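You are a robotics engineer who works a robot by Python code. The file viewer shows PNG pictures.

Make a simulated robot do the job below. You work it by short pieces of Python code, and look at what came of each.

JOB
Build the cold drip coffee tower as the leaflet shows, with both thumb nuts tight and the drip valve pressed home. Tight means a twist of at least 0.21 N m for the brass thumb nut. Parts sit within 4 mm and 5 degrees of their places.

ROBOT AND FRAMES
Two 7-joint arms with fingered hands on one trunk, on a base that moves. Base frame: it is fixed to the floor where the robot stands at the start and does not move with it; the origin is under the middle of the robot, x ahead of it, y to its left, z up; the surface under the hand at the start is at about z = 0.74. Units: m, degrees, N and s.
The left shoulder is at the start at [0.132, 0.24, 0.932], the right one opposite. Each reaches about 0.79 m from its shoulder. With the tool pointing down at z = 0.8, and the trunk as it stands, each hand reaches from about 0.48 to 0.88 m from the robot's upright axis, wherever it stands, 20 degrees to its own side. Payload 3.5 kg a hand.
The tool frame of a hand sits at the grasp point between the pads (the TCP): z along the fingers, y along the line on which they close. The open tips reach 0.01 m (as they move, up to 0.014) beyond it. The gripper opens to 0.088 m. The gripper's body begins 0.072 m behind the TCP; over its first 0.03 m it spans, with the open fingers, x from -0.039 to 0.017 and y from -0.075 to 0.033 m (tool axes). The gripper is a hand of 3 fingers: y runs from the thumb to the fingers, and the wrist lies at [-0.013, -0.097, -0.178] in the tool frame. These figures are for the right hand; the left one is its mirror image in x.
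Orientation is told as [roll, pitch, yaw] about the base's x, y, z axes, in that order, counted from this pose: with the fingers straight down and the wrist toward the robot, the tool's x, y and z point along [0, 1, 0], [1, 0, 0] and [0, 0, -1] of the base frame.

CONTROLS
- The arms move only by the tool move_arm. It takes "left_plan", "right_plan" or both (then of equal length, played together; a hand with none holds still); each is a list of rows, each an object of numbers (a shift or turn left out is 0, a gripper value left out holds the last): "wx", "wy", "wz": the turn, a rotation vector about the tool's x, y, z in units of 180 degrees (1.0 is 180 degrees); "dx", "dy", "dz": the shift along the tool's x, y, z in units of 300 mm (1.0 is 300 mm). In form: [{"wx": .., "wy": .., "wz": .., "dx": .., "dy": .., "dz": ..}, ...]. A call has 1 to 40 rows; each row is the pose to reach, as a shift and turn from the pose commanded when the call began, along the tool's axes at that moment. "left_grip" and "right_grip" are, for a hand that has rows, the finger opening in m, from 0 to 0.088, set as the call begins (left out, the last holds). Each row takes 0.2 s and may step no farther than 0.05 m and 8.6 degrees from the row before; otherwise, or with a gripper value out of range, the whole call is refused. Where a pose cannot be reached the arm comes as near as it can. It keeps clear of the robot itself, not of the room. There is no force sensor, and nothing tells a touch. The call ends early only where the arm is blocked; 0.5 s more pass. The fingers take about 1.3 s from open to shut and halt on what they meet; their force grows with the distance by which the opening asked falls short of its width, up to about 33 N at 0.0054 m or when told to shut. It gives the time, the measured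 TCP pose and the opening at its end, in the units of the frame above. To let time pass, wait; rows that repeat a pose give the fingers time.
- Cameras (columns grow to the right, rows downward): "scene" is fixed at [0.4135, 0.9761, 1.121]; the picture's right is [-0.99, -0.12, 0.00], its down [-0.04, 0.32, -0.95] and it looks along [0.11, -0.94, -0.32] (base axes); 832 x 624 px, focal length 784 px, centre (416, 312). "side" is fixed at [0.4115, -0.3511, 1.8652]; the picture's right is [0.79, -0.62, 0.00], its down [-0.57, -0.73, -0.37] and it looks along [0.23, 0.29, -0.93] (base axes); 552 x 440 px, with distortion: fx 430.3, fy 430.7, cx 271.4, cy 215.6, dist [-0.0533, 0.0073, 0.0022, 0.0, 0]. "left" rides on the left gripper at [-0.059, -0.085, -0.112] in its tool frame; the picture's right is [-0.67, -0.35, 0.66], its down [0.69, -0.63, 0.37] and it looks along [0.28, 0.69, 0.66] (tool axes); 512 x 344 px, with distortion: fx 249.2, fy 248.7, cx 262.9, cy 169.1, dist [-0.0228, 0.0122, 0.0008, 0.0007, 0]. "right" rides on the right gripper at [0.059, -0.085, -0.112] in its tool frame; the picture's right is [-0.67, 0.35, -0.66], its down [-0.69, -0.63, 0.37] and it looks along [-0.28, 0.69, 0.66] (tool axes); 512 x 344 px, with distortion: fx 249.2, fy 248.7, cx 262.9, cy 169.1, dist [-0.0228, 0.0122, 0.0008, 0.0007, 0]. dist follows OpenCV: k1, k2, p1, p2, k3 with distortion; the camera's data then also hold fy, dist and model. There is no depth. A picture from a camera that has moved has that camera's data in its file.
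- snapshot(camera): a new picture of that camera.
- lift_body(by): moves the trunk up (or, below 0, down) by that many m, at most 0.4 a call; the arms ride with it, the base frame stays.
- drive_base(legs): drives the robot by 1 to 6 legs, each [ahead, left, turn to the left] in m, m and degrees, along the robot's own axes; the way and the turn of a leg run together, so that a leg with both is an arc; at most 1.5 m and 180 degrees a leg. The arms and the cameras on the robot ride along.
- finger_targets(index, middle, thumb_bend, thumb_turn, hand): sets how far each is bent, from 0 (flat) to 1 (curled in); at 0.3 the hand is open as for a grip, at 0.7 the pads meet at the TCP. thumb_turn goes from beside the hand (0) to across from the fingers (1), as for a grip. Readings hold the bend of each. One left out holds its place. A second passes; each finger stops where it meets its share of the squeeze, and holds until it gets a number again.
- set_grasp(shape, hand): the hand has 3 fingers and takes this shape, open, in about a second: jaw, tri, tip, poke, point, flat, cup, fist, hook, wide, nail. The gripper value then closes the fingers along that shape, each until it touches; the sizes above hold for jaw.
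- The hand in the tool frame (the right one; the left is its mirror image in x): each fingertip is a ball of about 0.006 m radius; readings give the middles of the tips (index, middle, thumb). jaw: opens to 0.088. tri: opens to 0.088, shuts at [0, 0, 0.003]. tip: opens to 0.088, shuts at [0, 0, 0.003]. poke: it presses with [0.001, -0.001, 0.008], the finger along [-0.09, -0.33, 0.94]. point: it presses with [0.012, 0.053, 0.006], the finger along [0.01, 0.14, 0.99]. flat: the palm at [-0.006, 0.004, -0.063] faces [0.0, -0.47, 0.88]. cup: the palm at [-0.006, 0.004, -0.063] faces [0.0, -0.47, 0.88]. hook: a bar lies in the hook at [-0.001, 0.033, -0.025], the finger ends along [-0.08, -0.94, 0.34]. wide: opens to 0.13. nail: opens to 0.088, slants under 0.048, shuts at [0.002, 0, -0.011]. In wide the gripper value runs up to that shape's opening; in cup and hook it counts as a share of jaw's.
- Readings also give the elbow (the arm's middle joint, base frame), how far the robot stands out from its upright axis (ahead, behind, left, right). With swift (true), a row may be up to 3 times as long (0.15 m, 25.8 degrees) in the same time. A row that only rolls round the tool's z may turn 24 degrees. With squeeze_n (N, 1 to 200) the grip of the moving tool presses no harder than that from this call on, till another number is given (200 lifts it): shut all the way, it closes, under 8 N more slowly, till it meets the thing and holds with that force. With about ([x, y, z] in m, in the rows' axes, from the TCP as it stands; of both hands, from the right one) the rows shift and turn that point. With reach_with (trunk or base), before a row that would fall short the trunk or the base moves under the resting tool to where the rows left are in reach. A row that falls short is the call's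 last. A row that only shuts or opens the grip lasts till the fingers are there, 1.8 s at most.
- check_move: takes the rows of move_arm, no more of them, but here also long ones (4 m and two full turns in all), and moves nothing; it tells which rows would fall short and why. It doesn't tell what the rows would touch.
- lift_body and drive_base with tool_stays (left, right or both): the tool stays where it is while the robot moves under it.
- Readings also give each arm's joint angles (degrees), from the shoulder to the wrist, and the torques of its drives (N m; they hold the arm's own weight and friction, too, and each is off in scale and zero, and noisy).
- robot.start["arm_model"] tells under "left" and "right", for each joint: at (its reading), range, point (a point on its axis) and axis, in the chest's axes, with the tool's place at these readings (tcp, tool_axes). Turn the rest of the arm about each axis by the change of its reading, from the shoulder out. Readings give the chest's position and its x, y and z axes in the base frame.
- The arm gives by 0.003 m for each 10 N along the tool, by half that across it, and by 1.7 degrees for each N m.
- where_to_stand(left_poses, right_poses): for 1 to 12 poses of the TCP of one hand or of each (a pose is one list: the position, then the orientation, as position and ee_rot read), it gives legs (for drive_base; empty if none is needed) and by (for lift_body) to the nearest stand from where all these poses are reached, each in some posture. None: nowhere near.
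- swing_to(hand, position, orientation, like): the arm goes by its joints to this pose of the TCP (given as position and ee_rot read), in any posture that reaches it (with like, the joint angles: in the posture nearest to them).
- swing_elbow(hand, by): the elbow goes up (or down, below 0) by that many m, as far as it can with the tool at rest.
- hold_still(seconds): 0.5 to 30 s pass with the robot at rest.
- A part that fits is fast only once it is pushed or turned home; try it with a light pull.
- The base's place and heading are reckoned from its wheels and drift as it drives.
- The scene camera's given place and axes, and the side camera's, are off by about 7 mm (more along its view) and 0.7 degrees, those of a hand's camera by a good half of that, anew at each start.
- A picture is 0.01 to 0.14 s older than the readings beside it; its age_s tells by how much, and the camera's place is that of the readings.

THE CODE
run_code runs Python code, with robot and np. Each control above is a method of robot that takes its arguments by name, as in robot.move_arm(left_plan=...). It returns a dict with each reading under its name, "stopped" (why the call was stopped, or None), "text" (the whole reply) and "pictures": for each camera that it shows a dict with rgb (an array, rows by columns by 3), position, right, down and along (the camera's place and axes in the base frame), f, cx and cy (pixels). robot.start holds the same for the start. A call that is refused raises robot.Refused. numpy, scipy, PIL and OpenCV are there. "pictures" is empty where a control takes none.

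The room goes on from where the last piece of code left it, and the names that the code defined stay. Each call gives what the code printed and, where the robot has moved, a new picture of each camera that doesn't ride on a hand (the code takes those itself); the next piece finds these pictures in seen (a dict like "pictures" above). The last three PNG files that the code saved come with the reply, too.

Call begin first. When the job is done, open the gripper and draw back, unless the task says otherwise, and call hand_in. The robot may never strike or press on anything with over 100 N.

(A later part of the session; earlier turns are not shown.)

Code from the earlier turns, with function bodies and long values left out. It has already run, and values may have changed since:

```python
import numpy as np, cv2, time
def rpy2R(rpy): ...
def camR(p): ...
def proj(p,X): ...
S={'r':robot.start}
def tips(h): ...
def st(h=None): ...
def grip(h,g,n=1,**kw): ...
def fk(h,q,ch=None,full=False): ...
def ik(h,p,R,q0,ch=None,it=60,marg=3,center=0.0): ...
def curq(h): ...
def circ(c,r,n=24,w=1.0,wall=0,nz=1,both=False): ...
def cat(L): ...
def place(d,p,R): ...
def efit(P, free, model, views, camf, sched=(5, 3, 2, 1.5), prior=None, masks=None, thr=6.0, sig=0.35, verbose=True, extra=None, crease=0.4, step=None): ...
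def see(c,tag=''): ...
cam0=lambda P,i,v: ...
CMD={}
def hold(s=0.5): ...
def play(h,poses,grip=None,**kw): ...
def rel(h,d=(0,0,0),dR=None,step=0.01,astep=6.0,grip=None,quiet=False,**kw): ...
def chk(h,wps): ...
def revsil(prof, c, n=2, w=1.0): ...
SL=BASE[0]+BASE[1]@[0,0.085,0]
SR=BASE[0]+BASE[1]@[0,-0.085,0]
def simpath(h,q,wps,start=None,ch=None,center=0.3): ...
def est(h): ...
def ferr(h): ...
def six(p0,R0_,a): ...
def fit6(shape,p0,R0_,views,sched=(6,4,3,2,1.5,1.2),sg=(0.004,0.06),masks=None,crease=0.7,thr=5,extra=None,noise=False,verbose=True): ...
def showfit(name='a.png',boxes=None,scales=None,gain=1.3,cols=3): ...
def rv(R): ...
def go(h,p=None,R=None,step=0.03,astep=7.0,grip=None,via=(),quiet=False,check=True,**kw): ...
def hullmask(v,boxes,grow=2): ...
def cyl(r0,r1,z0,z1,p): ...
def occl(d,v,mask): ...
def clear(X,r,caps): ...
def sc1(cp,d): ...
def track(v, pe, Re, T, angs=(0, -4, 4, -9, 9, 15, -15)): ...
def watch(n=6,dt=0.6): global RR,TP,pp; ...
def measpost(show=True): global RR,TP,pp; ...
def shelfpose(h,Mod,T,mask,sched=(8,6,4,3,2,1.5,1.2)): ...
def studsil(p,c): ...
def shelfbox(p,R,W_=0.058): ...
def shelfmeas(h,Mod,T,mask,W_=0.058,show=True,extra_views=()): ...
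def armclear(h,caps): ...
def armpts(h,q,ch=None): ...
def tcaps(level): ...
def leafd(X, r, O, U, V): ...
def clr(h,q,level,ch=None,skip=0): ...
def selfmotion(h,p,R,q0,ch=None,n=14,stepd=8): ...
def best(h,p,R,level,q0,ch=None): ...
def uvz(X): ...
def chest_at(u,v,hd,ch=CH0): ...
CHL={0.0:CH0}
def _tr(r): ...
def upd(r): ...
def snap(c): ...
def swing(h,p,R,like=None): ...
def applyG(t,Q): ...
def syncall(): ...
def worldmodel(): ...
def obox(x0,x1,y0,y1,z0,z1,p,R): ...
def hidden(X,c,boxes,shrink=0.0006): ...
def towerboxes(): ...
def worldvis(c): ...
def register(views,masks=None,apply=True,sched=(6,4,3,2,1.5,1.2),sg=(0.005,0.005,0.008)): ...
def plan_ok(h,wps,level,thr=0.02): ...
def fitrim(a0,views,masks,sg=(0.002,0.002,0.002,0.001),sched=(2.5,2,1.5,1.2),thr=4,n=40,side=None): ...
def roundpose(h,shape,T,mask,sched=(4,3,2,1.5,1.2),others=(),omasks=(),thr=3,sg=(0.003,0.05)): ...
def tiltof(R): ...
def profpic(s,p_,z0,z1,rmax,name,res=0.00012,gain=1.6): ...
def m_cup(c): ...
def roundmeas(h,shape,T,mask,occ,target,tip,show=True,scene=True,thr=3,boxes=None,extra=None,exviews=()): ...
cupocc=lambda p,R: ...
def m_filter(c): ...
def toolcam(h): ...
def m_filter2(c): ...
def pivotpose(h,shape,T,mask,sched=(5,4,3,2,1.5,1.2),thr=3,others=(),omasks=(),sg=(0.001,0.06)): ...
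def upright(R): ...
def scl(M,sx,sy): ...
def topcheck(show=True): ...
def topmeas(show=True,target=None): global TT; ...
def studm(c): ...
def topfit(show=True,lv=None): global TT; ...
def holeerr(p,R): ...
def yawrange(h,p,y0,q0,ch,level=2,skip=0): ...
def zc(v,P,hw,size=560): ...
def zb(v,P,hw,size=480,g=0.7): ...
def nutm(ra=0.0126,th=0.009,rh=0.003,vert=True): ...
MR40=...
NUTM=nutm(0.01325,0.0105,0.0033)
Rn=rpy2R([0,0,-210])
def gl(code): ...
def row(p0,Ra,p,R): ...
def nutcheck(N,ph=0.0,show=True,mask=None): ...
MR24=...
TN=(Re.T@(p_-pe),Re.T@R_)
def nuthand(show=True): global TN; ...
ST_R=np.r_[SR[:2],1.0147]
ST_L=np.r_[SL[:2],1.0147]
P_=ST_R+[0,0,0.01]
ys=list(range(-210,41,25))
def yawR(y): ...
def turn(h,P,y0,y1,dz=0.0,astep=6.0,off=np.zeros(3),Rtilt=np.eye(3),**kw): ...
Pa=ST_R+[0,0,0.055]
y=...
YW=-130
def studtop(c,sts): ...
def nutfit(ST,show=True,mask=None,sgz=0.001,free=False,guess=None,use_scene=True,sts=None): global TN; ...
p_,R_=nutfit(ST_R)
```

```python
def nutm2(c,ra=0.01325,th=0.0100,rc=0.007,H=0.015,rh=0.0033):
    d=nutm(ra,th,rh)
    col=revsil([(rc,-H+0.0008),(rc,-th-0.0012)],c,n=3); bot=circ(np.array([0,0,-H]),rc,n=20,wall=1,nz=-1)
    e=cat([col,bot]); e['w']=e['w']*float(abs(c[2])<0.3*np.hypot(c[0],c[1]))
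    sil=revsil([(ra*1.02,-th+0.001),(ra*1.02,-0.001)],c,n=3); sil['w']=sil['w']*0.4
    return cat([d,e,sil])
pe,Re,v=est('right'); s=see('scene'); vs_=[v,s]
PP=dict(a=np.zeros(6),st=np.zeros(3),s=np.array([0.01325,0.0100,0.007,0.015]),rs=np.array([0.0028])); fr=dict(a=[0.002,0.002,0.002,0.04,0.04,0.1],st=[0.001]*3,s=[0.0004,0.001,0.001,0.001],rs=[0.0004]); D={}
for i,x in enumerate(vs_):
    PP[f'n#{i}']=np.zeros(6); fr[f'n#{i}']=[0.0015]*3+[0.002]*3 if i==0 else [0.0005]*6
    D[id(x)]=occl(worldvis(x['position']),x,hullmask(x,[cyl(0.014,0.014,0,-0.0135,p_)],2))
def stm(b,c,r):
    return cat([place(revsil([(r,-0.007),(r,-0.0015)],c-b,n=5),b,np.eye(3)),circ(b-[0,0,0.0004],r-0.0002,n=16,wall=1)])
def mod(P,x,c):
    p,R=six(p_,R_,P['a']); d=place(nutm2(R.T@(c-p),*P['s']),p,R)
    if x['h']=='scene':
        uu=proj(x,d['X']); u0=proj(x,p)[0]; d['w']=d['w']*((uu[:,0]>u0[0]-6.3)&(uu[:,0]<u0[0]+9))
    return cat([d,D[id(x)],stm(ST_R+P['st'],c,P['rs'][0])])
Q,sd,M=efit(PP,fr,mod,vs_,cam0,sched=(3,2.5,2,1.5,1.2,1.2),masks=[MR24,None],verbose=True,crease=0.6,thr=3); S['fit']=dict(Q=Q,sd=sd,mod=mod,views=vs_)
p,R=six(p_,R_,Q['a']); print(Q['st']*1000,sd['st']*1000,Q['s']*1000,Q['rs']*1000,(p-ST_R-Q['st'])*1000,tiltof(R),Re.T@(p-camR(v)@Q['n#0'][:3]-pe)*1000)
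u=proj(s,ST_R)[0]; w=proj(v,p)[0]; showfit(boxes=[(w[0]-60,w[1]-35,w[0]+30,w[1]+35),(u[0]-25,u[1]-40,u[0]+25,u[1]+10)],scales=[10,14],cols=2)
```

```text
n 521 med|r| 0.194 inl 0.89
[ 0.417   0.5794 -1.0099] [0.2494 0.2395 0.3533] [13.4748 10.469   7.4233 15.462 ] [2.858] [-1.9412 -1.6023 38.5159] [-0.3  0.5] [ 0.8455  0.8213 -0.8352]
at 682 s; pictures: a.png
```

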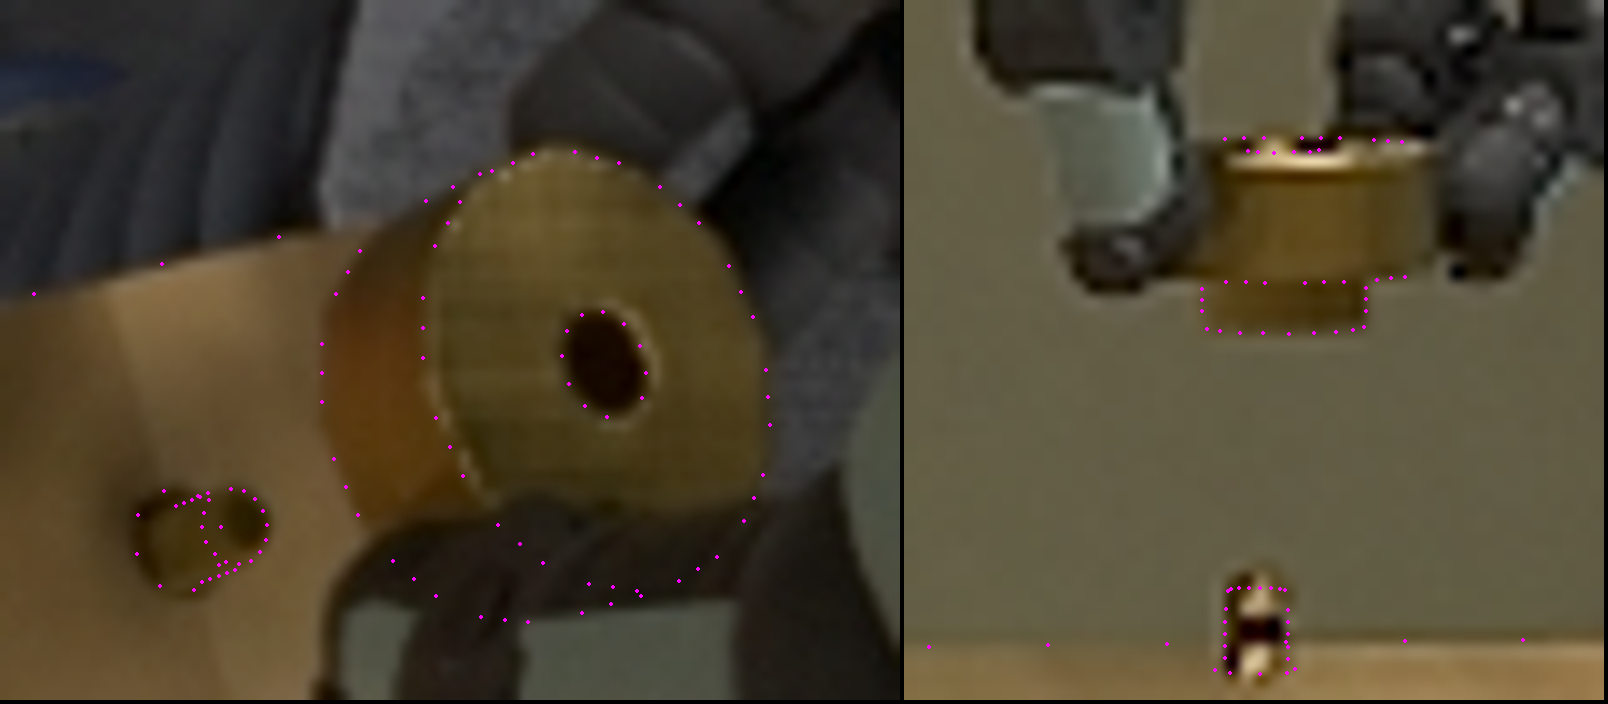

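```python
ST_R=ST_R+[0.0004,0.0005,0.0003]
NUTM=nutm(0.01345,0.0102,0.0033); NS=(0.01345,0.0102,0.0074,0.015)
TN=(Re.T@(p-camR(v)@Q['n#0'][:3]-pe),Re.T@R)
def nutfit(ST,show=True,mask=None,sgz=0.001,guess=None,use_scene=True,sts=None,quiet=False):
    global TN
    mask=MR24 if mask is None else mask
    pe,Re,v=est('right'); s=see('scene')
    g0=(pe+Re@TN[0],Re@TN[1]) if guess is None else guess
    p0,R0_=fit6(NUTM,*g0,[v],masks=[mask],sched=(4,3,2,1.5),sg=[0.002,0.002,0.0007,0.04,0.04,0.15],verbose=False,thr=3)
    vs_=[v,s]; PP=dict(a=np.zeros(6)); fr=dict(a=[0.002,0.002,sgz,0.04,0.04,0.1]); D={}
    tp=tips('right')
    for i,x in enumerate(vs_):
        PP[f'n#{i}']=np.zeros(6); fr[f'n#{i}']=[0.0015]*3+[0.002]*3 if i==0 else [0.0005]*6
        d=cat([worldvis(x['position']),studtop(x['position'],[ST_R,ST_L] if sts is None else sts)])
        D[id(x)]=occl(d,x,hullmask(x,[cyl(0.014,0.014,0,-0.0102,p0),cyl(0.0075,0.0075,0,-0.015,p0)],2))
    def mod(P,x,c):
        p,R=six(p0,R0_,P['a']); d=place(nutm2(R.T@(c-p),*NS),p,R)
        if x['h']=='scene':
            w_=np.ones(len(d['X']))*float(use_scene)
            for t_ in tp:
                ray=d['X']-c; L=np.linalg.norm(ray,axis=1); ray=ray/L[:,None]
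                for tt in (t_,t_+[0,0,0.007]):
                    al=ray@(tt-c); dist=np.linalg.norm(tt-c-ray*al[:,None],axis=1); w_*=~((dist<0.009)&(al<L+0.006))
            d['w']=d['w']*w_
        return cat([d,D[id(x)]])
    Q,sd,M=efit(PP,fr,mod,vs_,cam0,sched=(3,2.5,2,1.5,1.2),masks=[mask,None],verbose=False,crease=0.6,thr=3); S['fit']=dict(Q=Q,sd=sd,mod=mod,views=vs_)
    p,R=six(p0,R0_,Q['a']); corr=camR(v)@Q['n#0'][:3]; S['corr']=corr; S['pe']=(pe,Re)
    if guess is None: TN=(Re.T@(p-corr-pe),Re.T@R)
    b=p+R@[0,0,-0.015]
    if not quiet: print('bottom-stud',np.round((b-ST)*1000,1),'tilt',tiltof(R),'ph',np.round(np.degrees(np.arctan2(R[1,0],R[0,0]))%30,1),'corr',np.round(corr*1000,1),'inhand',np.round(Re.T@(p-corr-pe)*1000,1),'sd',np.round(sd['a'][:3]*1000,1),'gap',S['r']['right_finger_gap'])
    if show:
        u=proj(s,ST)[0]; w=proj(v,p)[0]; showfit(boxes=[(w[0]-130,w[1]-110,w[0]+100,w[1]+110),(u[0]-30,u[1]-35,u[0]+30,u[1]+25)],scales=[3.2,11.7],cols=2)
    return p,R
p_,R_=nutfit(ST_R,False)
b=p_+R_@[0,0,-0.015]; rel('right',ST_R+[0,0,0.008]-b,step=0.004,quiet=True); hold(0.6)
p_,R_=nutfit(ST_R,False)
b=p_+R_@[0,0,-0.015]; rel('right',(ST_R+[0,0,0.003]-b)*[0.8,0.8,1],step=0.002,quiet=True); hold(0.6)
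p_,R_=nutfit(ST_R); st('right')
```

```text
bottom-stud [-2.1 -1.8 22. ] tilt [-1.   0.3] ph 22.3 corr [-0.7 -0.2 -0.4] inhand [ 0.8  0.9 -0.6] sd [0.2 0.2 0.2] gap 0.0192
bottom-stud [-0.1  1.3  7.9] tilt [0.8 0.5] ph 20.4 corr [-0.2  0.5 -0. ] inhand [ 0.1  0.9 -0.8] sd [0.2 0.3 0.2] gap 0.0211
bottom-stud [-0.9  0.4  3.2] tilt [1.1 0.6] ph 20.2 corr [-0.9  0.1 -0. ] inhand [ 0.2  1.2 -0.6] sd [0.3 0.2 0.2] gap 0.0211
right p [0.5234, -0.019, 1.0334] rpy [0.1, 0.1, -130.231] gap 0.0211 tri bend [0.58, 0.59, 0.6, 1.0] 
   q [133.4, 55.0, -92.7, 98.6, -84.1, 140.0, -0.1] tq [12.31, 3.13, 5.07, -2.27, 0.28, 0.39, 0.09] elb [0.595, -0.225, 1.224]
   t 685.1 base [0.1182, -0.1296, 31.6] chest [0.1686, -0.1011, 1.0468]
at 685 s; pictures: scene, side, a.png
```

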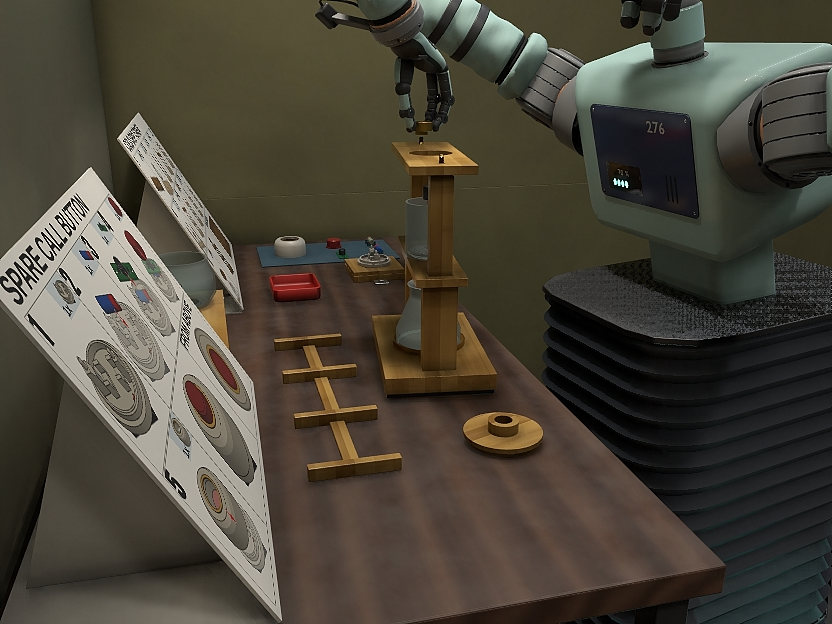

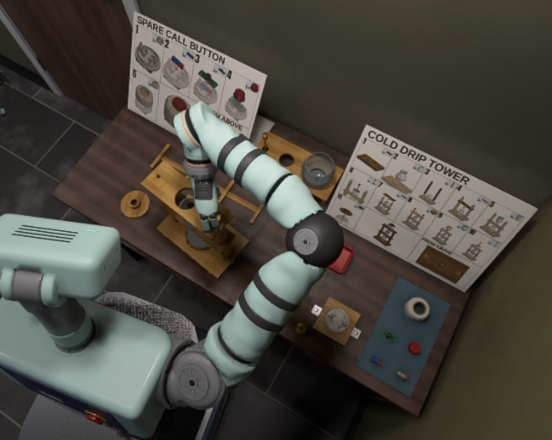

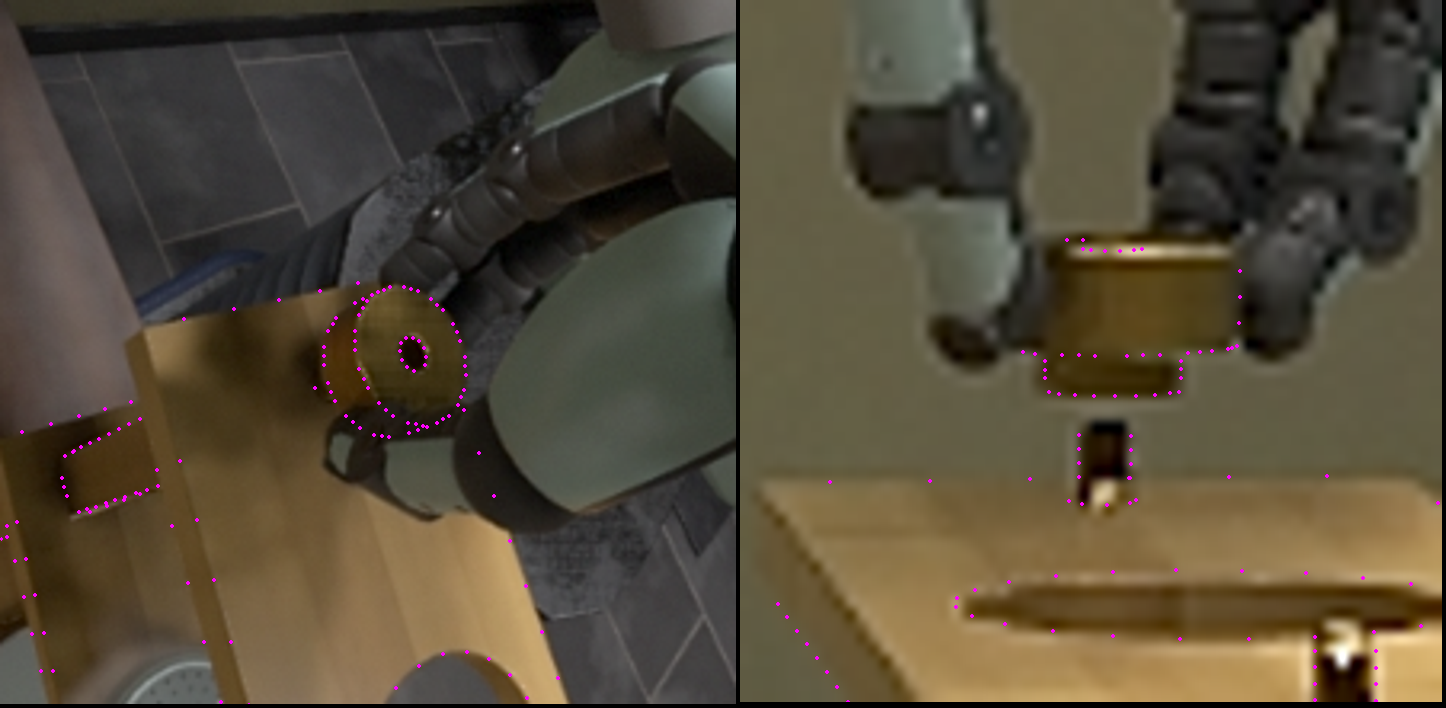

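```python
def tq(h='right'): return np.array(S['r'][h+'_joint torques'],float)
rel('right',(0.0005,-0.0003,-0.002),step=0.002,quiet=True); hold(0.6)
p_,R_=nutfit(ST_R,False); print(CMD['right'][0],S['pe'][0],tq())
for k in range(3):
    rel('right',(0,0,-0.0015),step=0.001,quiet=True); hold(0.6)
    p_,R_=nutfit(ST_R,k==2); print(CMD['right'][0],S['pe'][0],tq())
```

```text
bottom-stud [ 0.2 -0.5  1. ] tilt [1.3 0.2] ph 21.7 corr [-1.8  2.   0.1] inhand [ 1.1  1.2 -0.9] sd [0.3 0.2 0.2] gap 0.0211
[ 0.5244 -0.0192  1.0308] [ 0.5243 -0.0204  1.03  ] [12.31  2.77  5.1  -1.97  0.29  0.4   0.11]
bottom-stud [ 0.6 -0.  -0.1] tilt [1.2 0.5] ph 21.5 corr [-0.1  0.4  0.2] inhand [ 0.4  0.9 -0.8] sd [0.3 0.2 0.2] gap 0.0211
[ 0.5244 -0.0192  1.0293] [ 0.5233 -0.019   1.0288] [12.45  3.12  5.01 -2.11  0.2   0.34  0.08]
bottom-stud [ 0.2  0.1 -2.3] tilt [1.7 0.9] ph 22.5 corr [-0.7  1.1 -0.5] inhand [ 0.5  1.3 -0.8] sd [0.2 0.2 0.2] gap 0.0211
[ 0.5244 -0.0192  1.0278] [ 0.5238 -0.0194  1.0275] [12.46  2.91  5.05 -2.03  0.25  0.4   0.08]
bottom-stud [ 1.   0.4 -3.6] tilt [1.2 0.5] ph 21.2 corr [-0.9  0.9 -1.4] inhand [ 0.8  0.6 -1.5] sd [0.2 0.2 0.2] gap 0.0211
[ 0.5244 -0.0192  1.0263] [ 0.5239 -0.019   1.0263] [12.72  3.23  5.15 -2.11  0.22  0.36  0.05]
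at 690 s; pictures: scene, side, a.png
```

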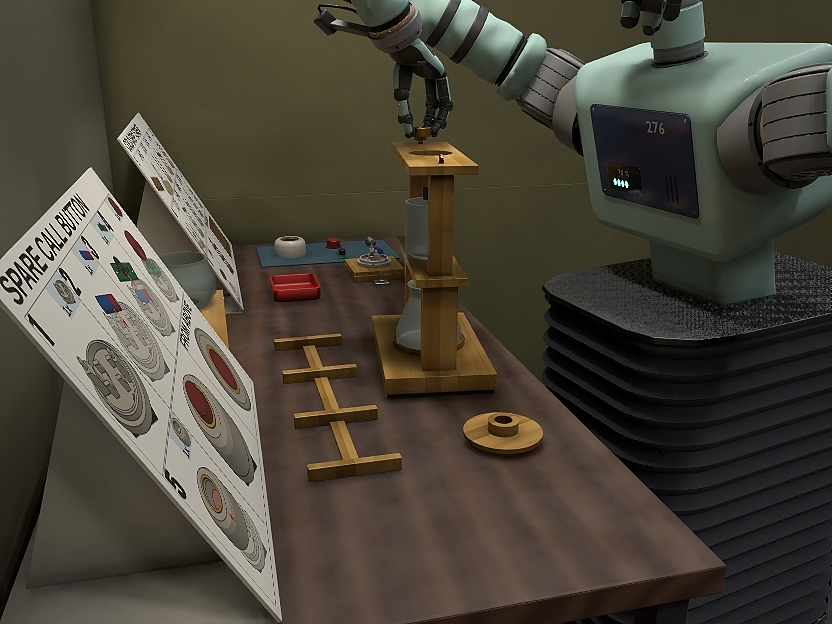

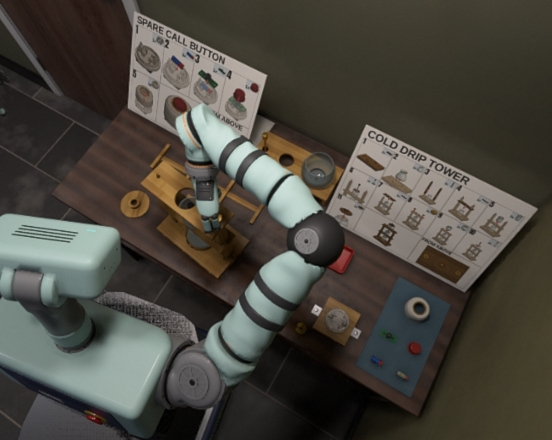

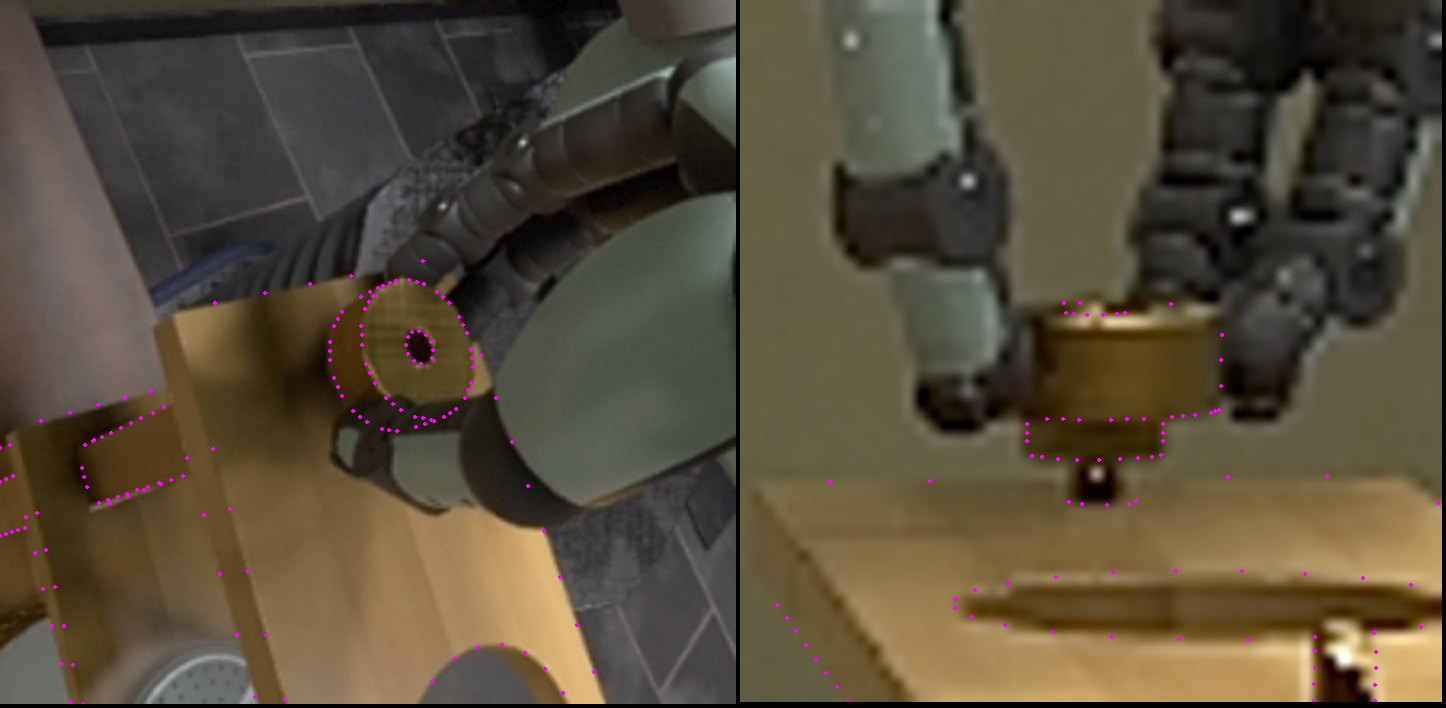

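```python
for k in range(3):
    rel('right',(-0.0004 if k==0 else 0,0,-0.001),step=0.001,quiet=True); hold(0.6)
    p_,R_=nutfit(ST_R,k==2); print(CMD['right'][0],S['pe'][0],tq())
```

```text
bottom-stud [ 0.1 -0.1 -4.6] tilt [-1.5  0.4] ph 20.6 corr [-1.1  0.4 -0. ] inhand [ 0.4  0.7 -0.5] sd [0.2 0.2 0.2] gap 0.0211
[ 0.524  -0.0192  1.0253] [ 0.5236 -0.0185  1.025 ] [12.52  3.19  5.31 -2.15  0.29  0.37  0.08]
bottom-stud [-0.2 -0.1 -4.7] tilt [-0.6  0.5] ph 21.6 corr [-0.1  0.7  0. ] inhand [ 0.4  1.1 -1.2] sd [0.2 0.2 0.2] gap 0.0212
[ 0.524  -0.0192  1.0243] [ 0.5227 -0.0187  1.0241] [11.93  2.75  4.67 -1.74  0.17  0.28  0.05]
bottom-stud [ 0.1 -0.1 -4.6] tilt [-0.9  0. ] ph 21.4 corr [-0.2  0.2 -0.8] inhand [ 0.2  1.5 -2.1] sd [0.3 0.2 0.2] gap 0.0222
[ 0.524  -0.0192  1.0233] [ 0.5233 -0.0179  1.0241] [12.52  3.37  4.91 -2.03  0.09  0.29  0.05]
at 693 s; pictures: scene, side, a.png
```

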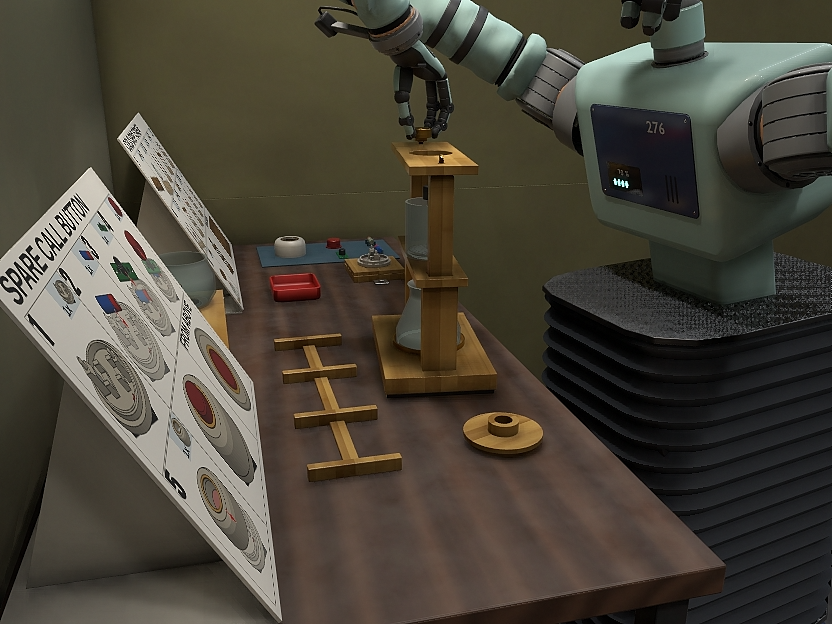

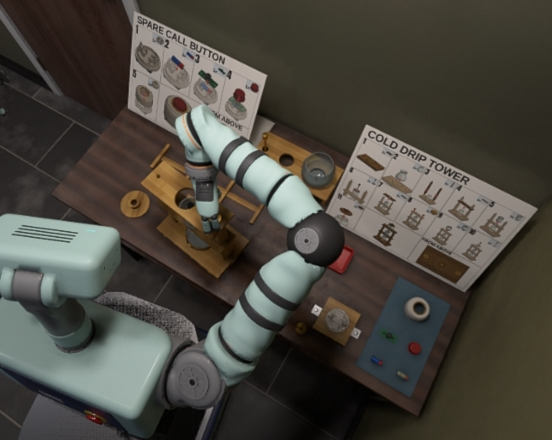

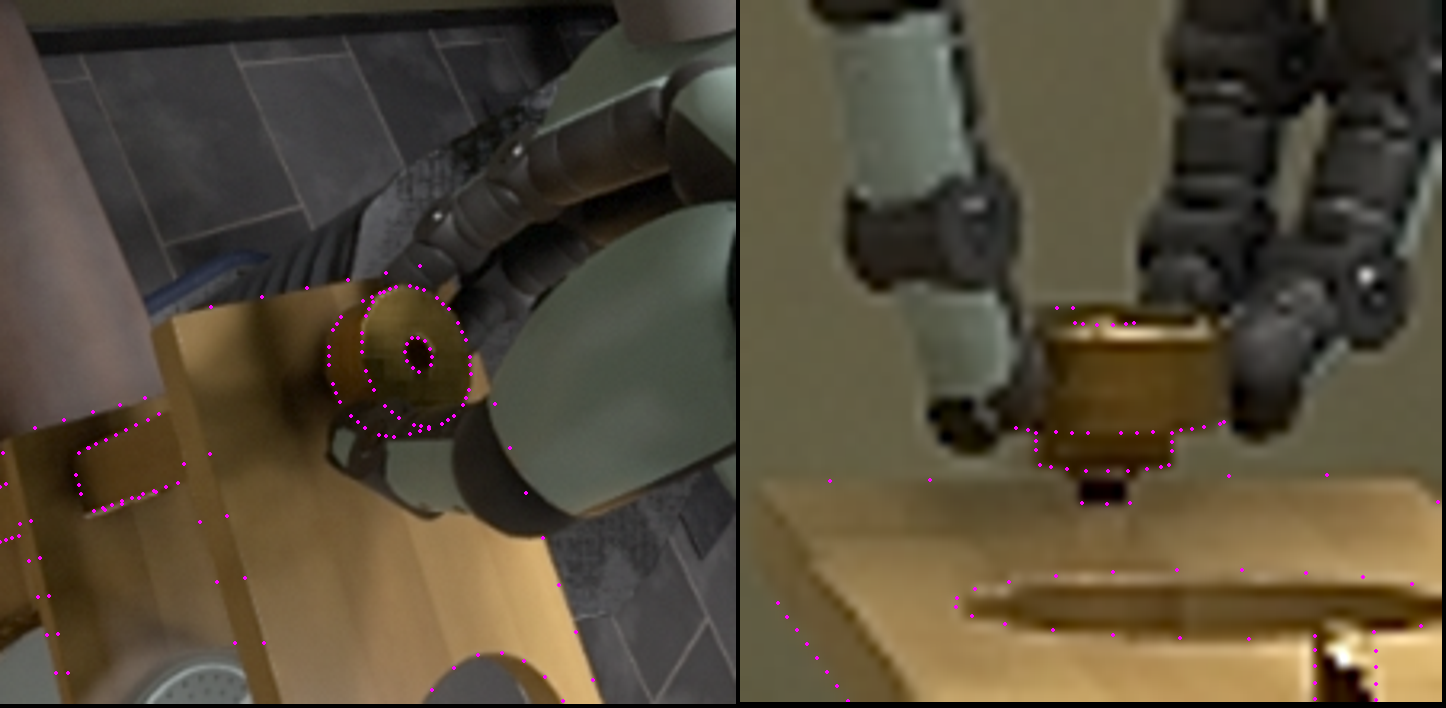

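```python
OFF=np.array([0.0004,0.001,0]); AX=CMD['right'][0]+yawR(-130)@OFF; print(AX,ST_R)
LOG=[]
def stroke(ST,y0,y1,chunk=30,dz=0.0,show=True,astep=6.0):
    global AX,YW
    n=int(round(abs(y1-y0)/chunk)); 
    for i in range(n):
        a=y0+(y1-y0)*i/n; b=y0+(y1-y0)*(i+1)/n
        turn('right',AX,a,b,dz=dz/n,off=OFF,astep=astep); AX=AX+[0,0,dz/n]; YW=b
        T_=tq(); q=curq('right')
        p,R=nutfit(ST,show and i==n-1,quiet=True); bb=(p+R@[0,0,-0.015]-ST)*1000; ph=np.degrees(np.arctan2(R[1,0],R[0,0]))
        ye=rv(S['pe'][1]@yawR(b).T)[2]
        LOG.append((b,q,T_,bb,ph))
        print(int(b),'nut',np.round(bb,1),'rel ph',np.round((ph-b+15)%30-15,1),'inh',np.round(TN[0]*1000,1),'yawerr',ye,'tq',T_[3:],'gap',S['r']['right_finger_gap'])
    return p,R
p_,R_=stroke(ST_R,-130,-250)
```

```text
[ 0.5236 -0.0202  1.0233] [ 0.5222 -0.0191  1.015 ]
-160 nut [-0.  -0.5 -4.8] rel ph 2.9 inh [ 0.1  1.7 -1.6] yawerr -0.06 tq [-1.79  0.35  0.41  0.07] gap 0.0223
-190 nut [-0.4 -1.1 -4.7] rel ph 4.8 inh [ 0.2  1.5 -1.7] yawerr 0.13 tq [-1.77  0.32  0.29  0.07] gap 0.0221
-220 nut [-0.3 -0.1 -5.5] rel ph 2.7 inh [ 0.1  1.6 -1.5] yawerr -0.16 tq [-1.81  0.44  0.01  0.07] gap 0.0232
-250 nut [ 0.2  0.7 -5.6] rel ph 4.6 inh [-0.4  1.5 -1.4] yawerr -0.15 tq [-2.31  0.19  0.01  0.06] gap 0.0212
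at 699 s; pictures: scene, side, a.png
```

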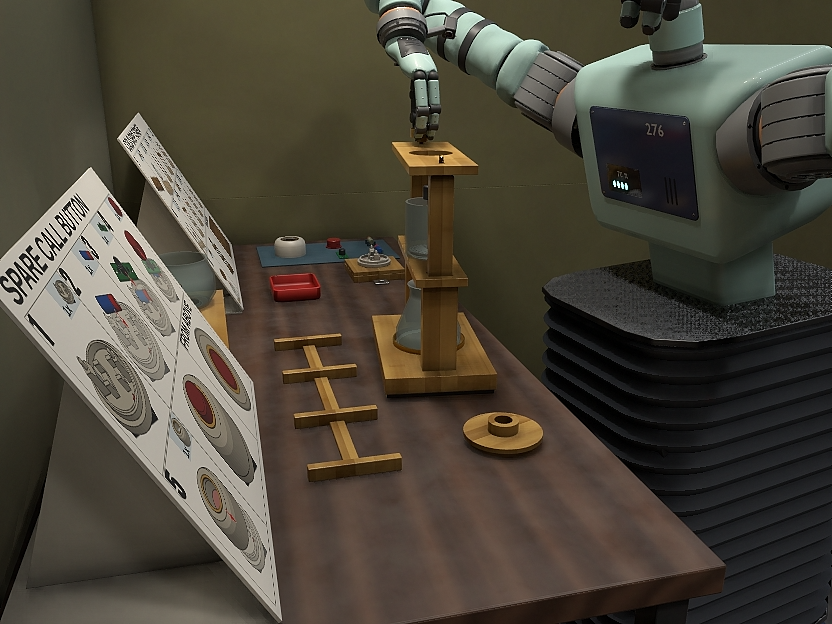

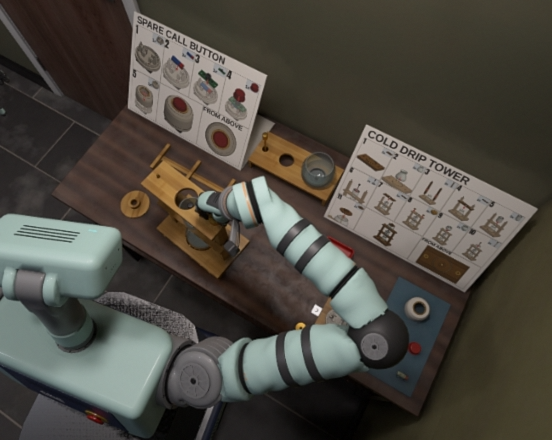

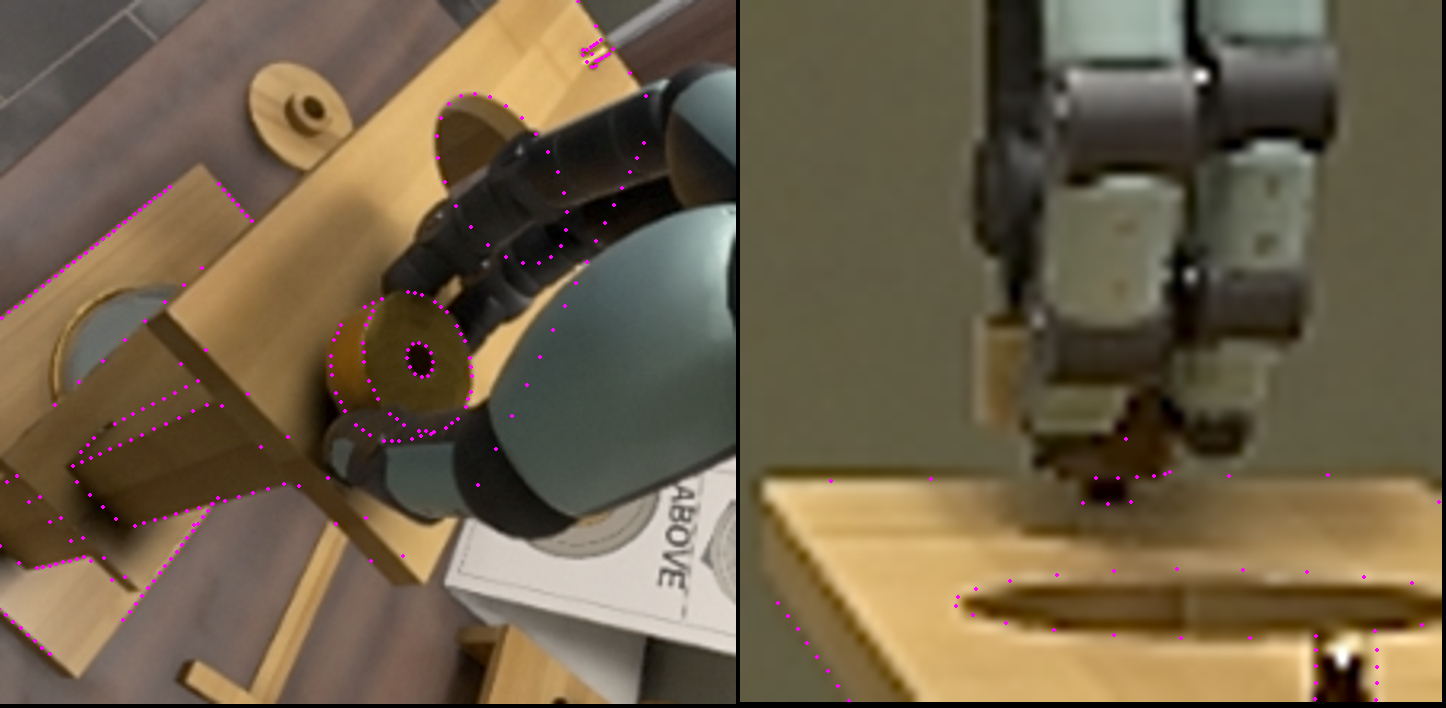

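```python
def reopen(ST,y1,p,R,show=False):
    global AX,YW,TN
    grip('right',0.042,3)
    turn('right',AX+[0,0,0.001],YW,y1,off=OFF,astep=8); YW=y1; hold(0.5)
    p2,R2=nutfit(ST,show,mask=MR40,guess=(p,R)); pe,Re=S['pe']
    e=p2-S['corr']-(pe+Re@OFF); print(' centre err',np.round(e*1000,1))
    return p2,R2,e
def regrip(p,R,g=0.020,sq=8):
    global TN
    grip('right',0.029,2,squeeze_n=sq); grip('right',g,3,squeeze_n=sq); hold(0.5)
    pe,Re,v=est('right'); TN=(Re.T@(p-S['corr']-pe),Re.T@R)
p_,R_,e=reopen(ST_R,-97,p_,R_,True); st('right')
```

```text
bottom-stud [-0.1 -0.4 -5.6] tilt [ 0.6 -0.2] ph 23.9 corr [-0.4 -0.2 -0.8] inhand [-0.3  0.8 -1.1] sd [0.2 0.3 0.3] gap 0.0419
 centre err [-0.6  0.3  1.1]
right p [0.5236, -0.0189, 1.0258] rpy [0.3, -0.0, -96.931] gap 0.0419 tri bend [0.51, 0.51, 0.5, 1.0] 
   q [142.3, 49.8, -100.3, 103.3, -97.4, 145.7, -34.9] tq [11.11, 3.38, 4.44, -2.4, 0.05, 0.3, 0.07] elb [0.57, -0.204, 1.25]
   t 705.9 base [0.1183, -0.1296, 31.6] chest [0.1691, -0.101, 1.0453]
at 706 s; pictures: scene, side, a.png
```

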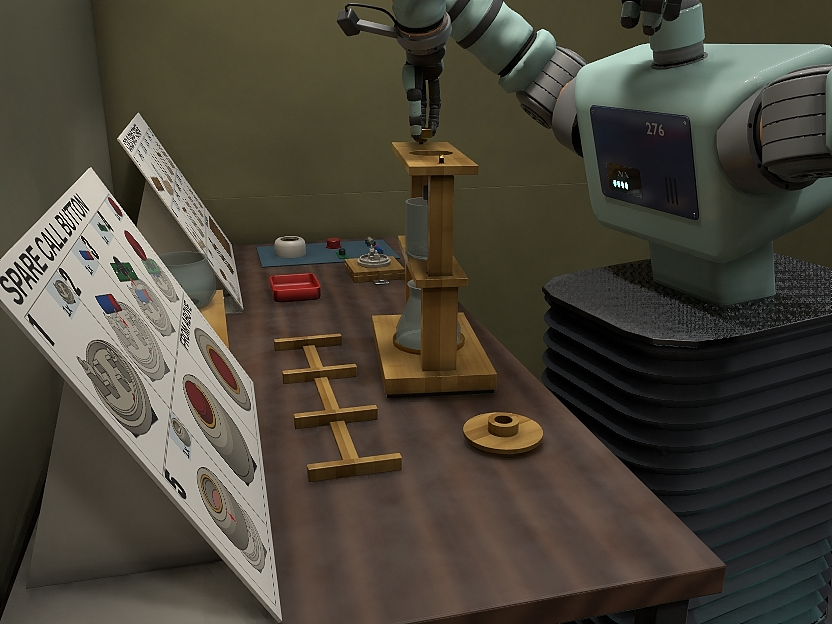

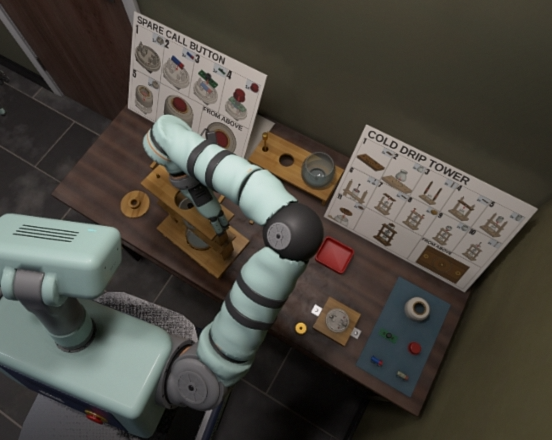

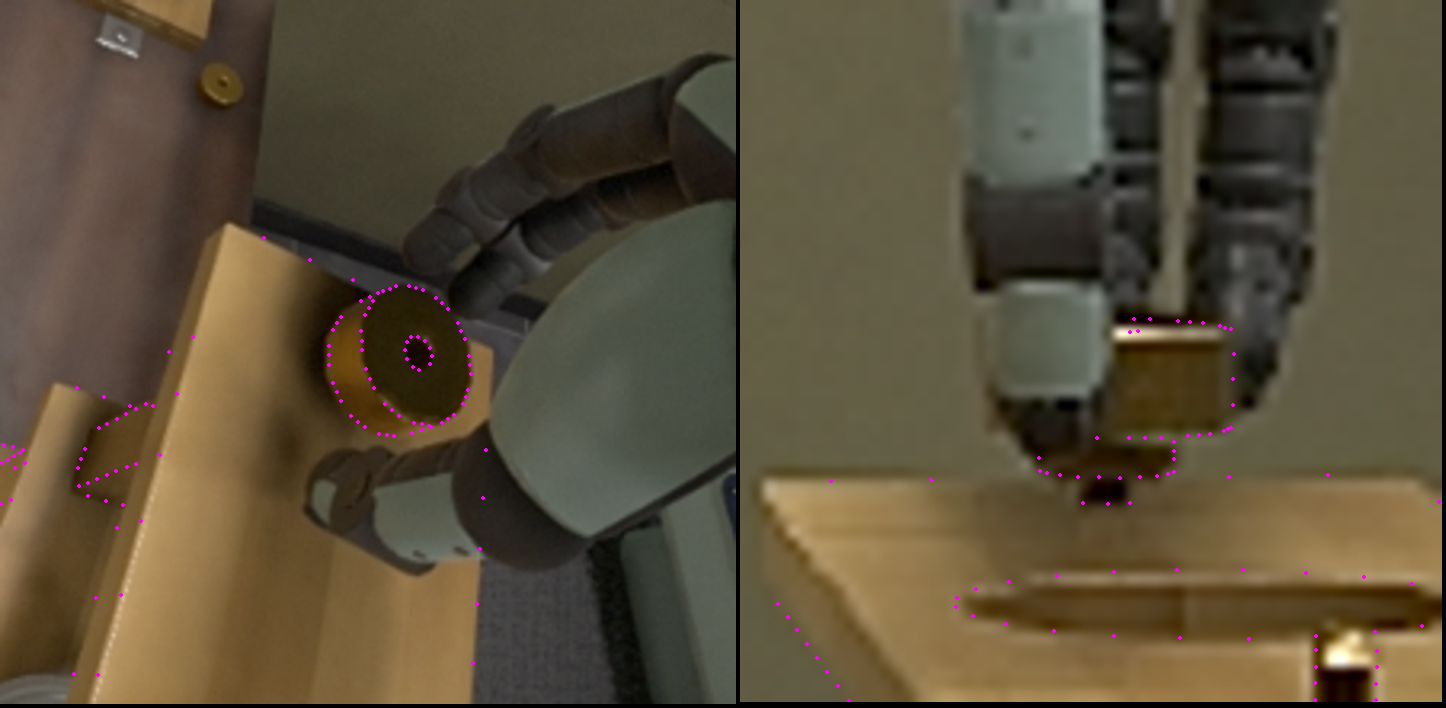

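```python
AX=AX+[-0.0003,0.0004,0.001]
regrip(p_,R_)
p_,R_=stroke(ST_R,-97,-247,dz=-0.0013)
```

```text
-127 nut [-0.8  0.2 -5.6] rel ph 1.1 inh [-0.6  0.7 -2. ] yawerr -0.16 tq [-1.91  0.23  0.35  0.03] gap 0.0228
-157 nut [-0.2  0.1 -5.3] rel ph 3.5 inh [-0.7  1.4 -1. ] yawerr 0.14 tq [-1.71  0.1   0.19  0.06] gap 0.021
-187 nut [ 0.3 -0.4 -5.3] rel ph 5.0 inh [-0.7  1.4 -1.3] yawerr -0.08 tq [-1.51  0.04  0.09  0.07] gap 0.023
-217 nut [-0.2  0.9 -5.8] rel ph 1.2 inh [-0.9  1.2 -1.5] yawerr 0.18 tq [-1.65  0.14  0.07  0.08] gap 0.023
-247 nut [ 0.2  1.6 -5.8] rel ph 1.5 inh [-0.9  1.8 -1.5] yawerr 0.05 tq [-1.86 -0.13 -0.03  0.06] gap 0.023
at 716 s; pictures: scene, side, a.png
```

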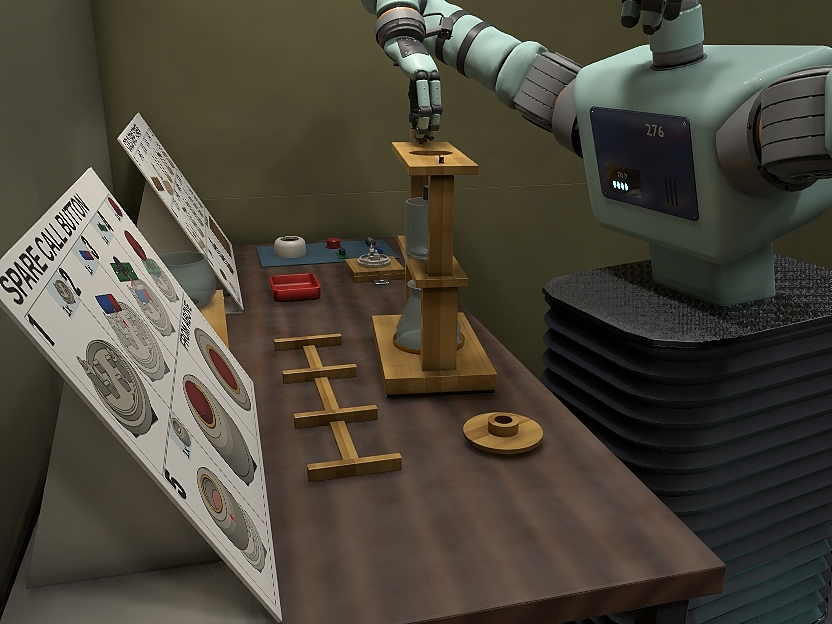

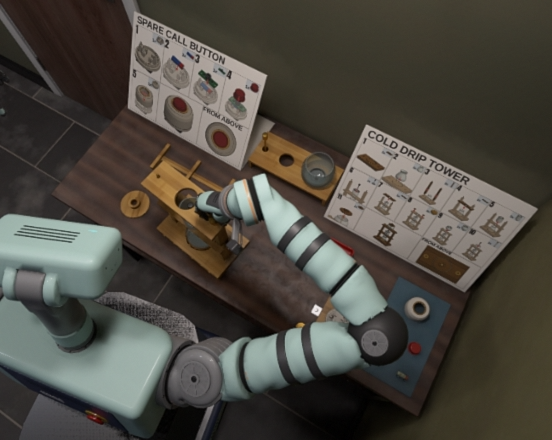

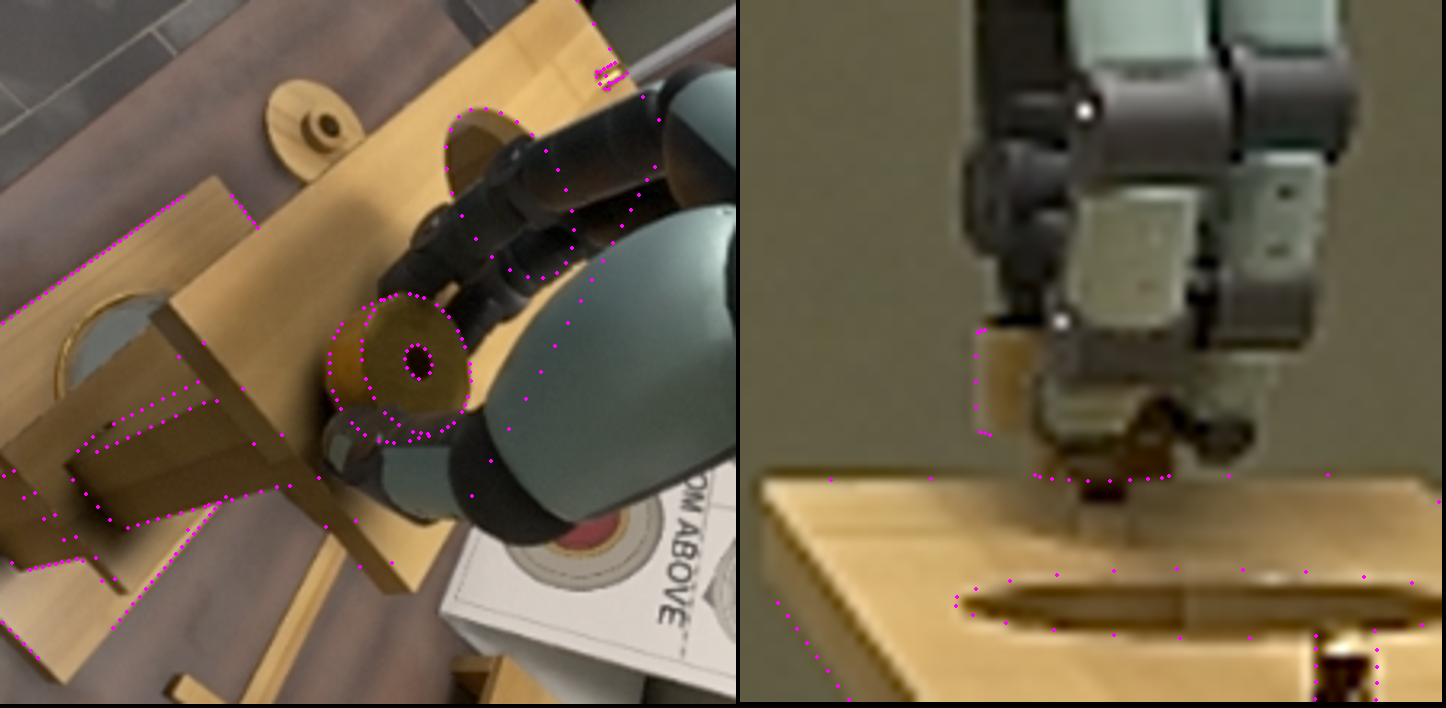

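```python
def cycle(ST,p,R,y0=-97,y1=-247,sq=8,g=0.020,show=False,lim=0.09):
    global AX,YW
    ph=np.degrees(np.arctan2(R[1,0],R[0,0])); y0=y0+((ph-1.5-y0+15)%30-15)*0.8
    p,R,e=reopen(ST,y0,p,R)
    AX=AX+[0,0,0.001]+np.r_[0.6*e[:2],0.8*(e[2]-0.001)]
    turn('right',AX,y0,y0,off=OFF)
    regrip(p,R,g,sq); y=y0
    while y-30>=y1-16:
        p,R=stroke(ST,y,y-30,dz=-0.0001,show=False); y-=30
        if abs(LOG[-1][2][6]-0.06)>lim: print('torque up'); return p,R,True
    return p,R,False
for k in range(3):
    p_,R_,hit=cycle(ST_R,p_,R_); print(AX)
    if hit: break
p_,R_=nutfit(ST_R)
```

```text
bottom-stud [-0.2  0.  -5.8] tilt [1.6 0.2] ph 26.6 corr [ 0.3  0.5 -1.1] inhand [-1.4  1.7 -2.3] sd [0.2 0.3 0.2] gap 0.0415
 centre err [-1.9 -0.5  2.3]
-127 nut [-1.   0.2 -5.8] rel ph 2.3 inh [-0.3  1.  -1. ] yawerr 0.05 tq [-2.24  0.34  0.55  0.09] gap 0.0218
-157 nut [-0.8  0.1 -5.7] rel ph 3.3 inh [-0.2  1.1 -0.5] yawerr -0.22 tq [-2.12  0.45  0.5   0.06] gap 0.0217
-187 nut [-0.7 -0.4 -5.9] rel ph 4.1 inh [ 0.2  1.4 -0.4] yawerr -0.08 tq [-1.5   0.55  0.21  0.13] gap 0.0218
-217 nut [-0.3  0.5 -5.7] rel ph 1.3 inh [-0.3  1.4 -0. ] yawerr 0.19 tq [-2.07  0.43  0.12  0.05] gap 0.0217
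-247 nut [-0.2  0.6 -6.1] rel ph 2.0 inh [-0.1  2.3  0.3] yawerr -0.16 tq [-2.72  0.18 -0.08  0.1 ] gap 0.0221
[ 0.5222 -0.0201  1.0245]
bottom-stud [-0.3 -0.5 -6. ] tilt [-0.4 -0.2] ph 24.7 corr [ 0.6  0.5 -1.8] inhand [-0.   1.1  0. ] sd [0.2 0.3 0.3] gap 0.0407
 centre err [-0.5 -0.  -0. ]
-126 nut [-0.1  0.1 -5.8] rel ph 3.5 inh [ 0.1  0.5 -1.4] yawerr -0.12 tq [-1.53  0.35  0.33  0.07] gap 0.023
-156 nut [ 0.  -0.2 -5.9] rel ph 6.6 inh [0.3 0.6 0. ] yawerr -0.12 tq [-1.78  0.51  0.56  0.09] gap 0.0232
-186 nut [-0.6 -1.4 -6.1] rel ph 6.2 inh [0.7 1.2 0.3] yawerr 0.04 tq [-1.61  0.42  0.45  0.04] gap 0.0224
-216 nut [-1.3 -0.7 -6.3] rel ph 7.0 inh [ 1.3  1.1 -0. ] yawerr 0.05 tq [-1.49  0.29  0.1   0.07] gap 0.0225
-246 nut [-0.8 -0.2 -6.2] rel ph 9.1 inh [0.8 1.1 0.5] yawerr 0.05 tq [-2.47  0.29 -0.17  0.07] gap 0.0225
[ 0.5219 -0.0201  1.0242]
bottom-stud [-0.1 -1.1 -6.8] tilt [ 1.3 -1.3] ph 29.6 corr [ 1.4  0.3 -1. ] inhand [0.1 0.9 0.5] sd [0.2 0.3 0.3] gap 0.0395
 centre err [-0.3  0.1 -0.5]
-120 nut [ 0.  -0.2 -6.4] rel ph 2.5 inh [ 1.4  0.4 -0.5] yawerr -0.0 tq [-2.46  0.18  0.51  0.1 ] gap 0.0223
-150 nut [-0.5 -0.1 -6.9] rel ph 3.2 inh [1.  1.5 0.4] yawerr -0.22 tq [-1.51  0.23  0.44  0.08] gap 0.0223
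-180 nut [-1.  -1.  -6.8] rel ph 1.9 inh [1.9 1.8 0.4] yawerr -0.22 tq [-1.45  0.31  0.3   0.06] gap 0.0223
-210 nut [-2.1 -2.  -6.4] rel ph 6.0 inh [ 2.6  0.9 -0.5] yawerr 0.13 tq [-2.24  0.48  0.18  0.07] gap 0.0223
-240 nut [-1.5 -0.1 -7.3] rel ph 6.4 inh [ 2.3  1.7 -0.6] yawerr -0.08 tq [-1.56  0.26 -0.07  0.1 ] gap 0.0224
[ 0.5217 -0.02    1.0235]
bottom-stud [-1.5 -0.  -7.3] tilt [ 1.2 -0.6] ph 6.3 corr [ 0.8  0.4 -0.1] inhand [ 2.2  1.8 -0.5] sd [0.3 0.4 0.3] gap 0.0224
at 768 s; pictures: scene, side, a.png
```

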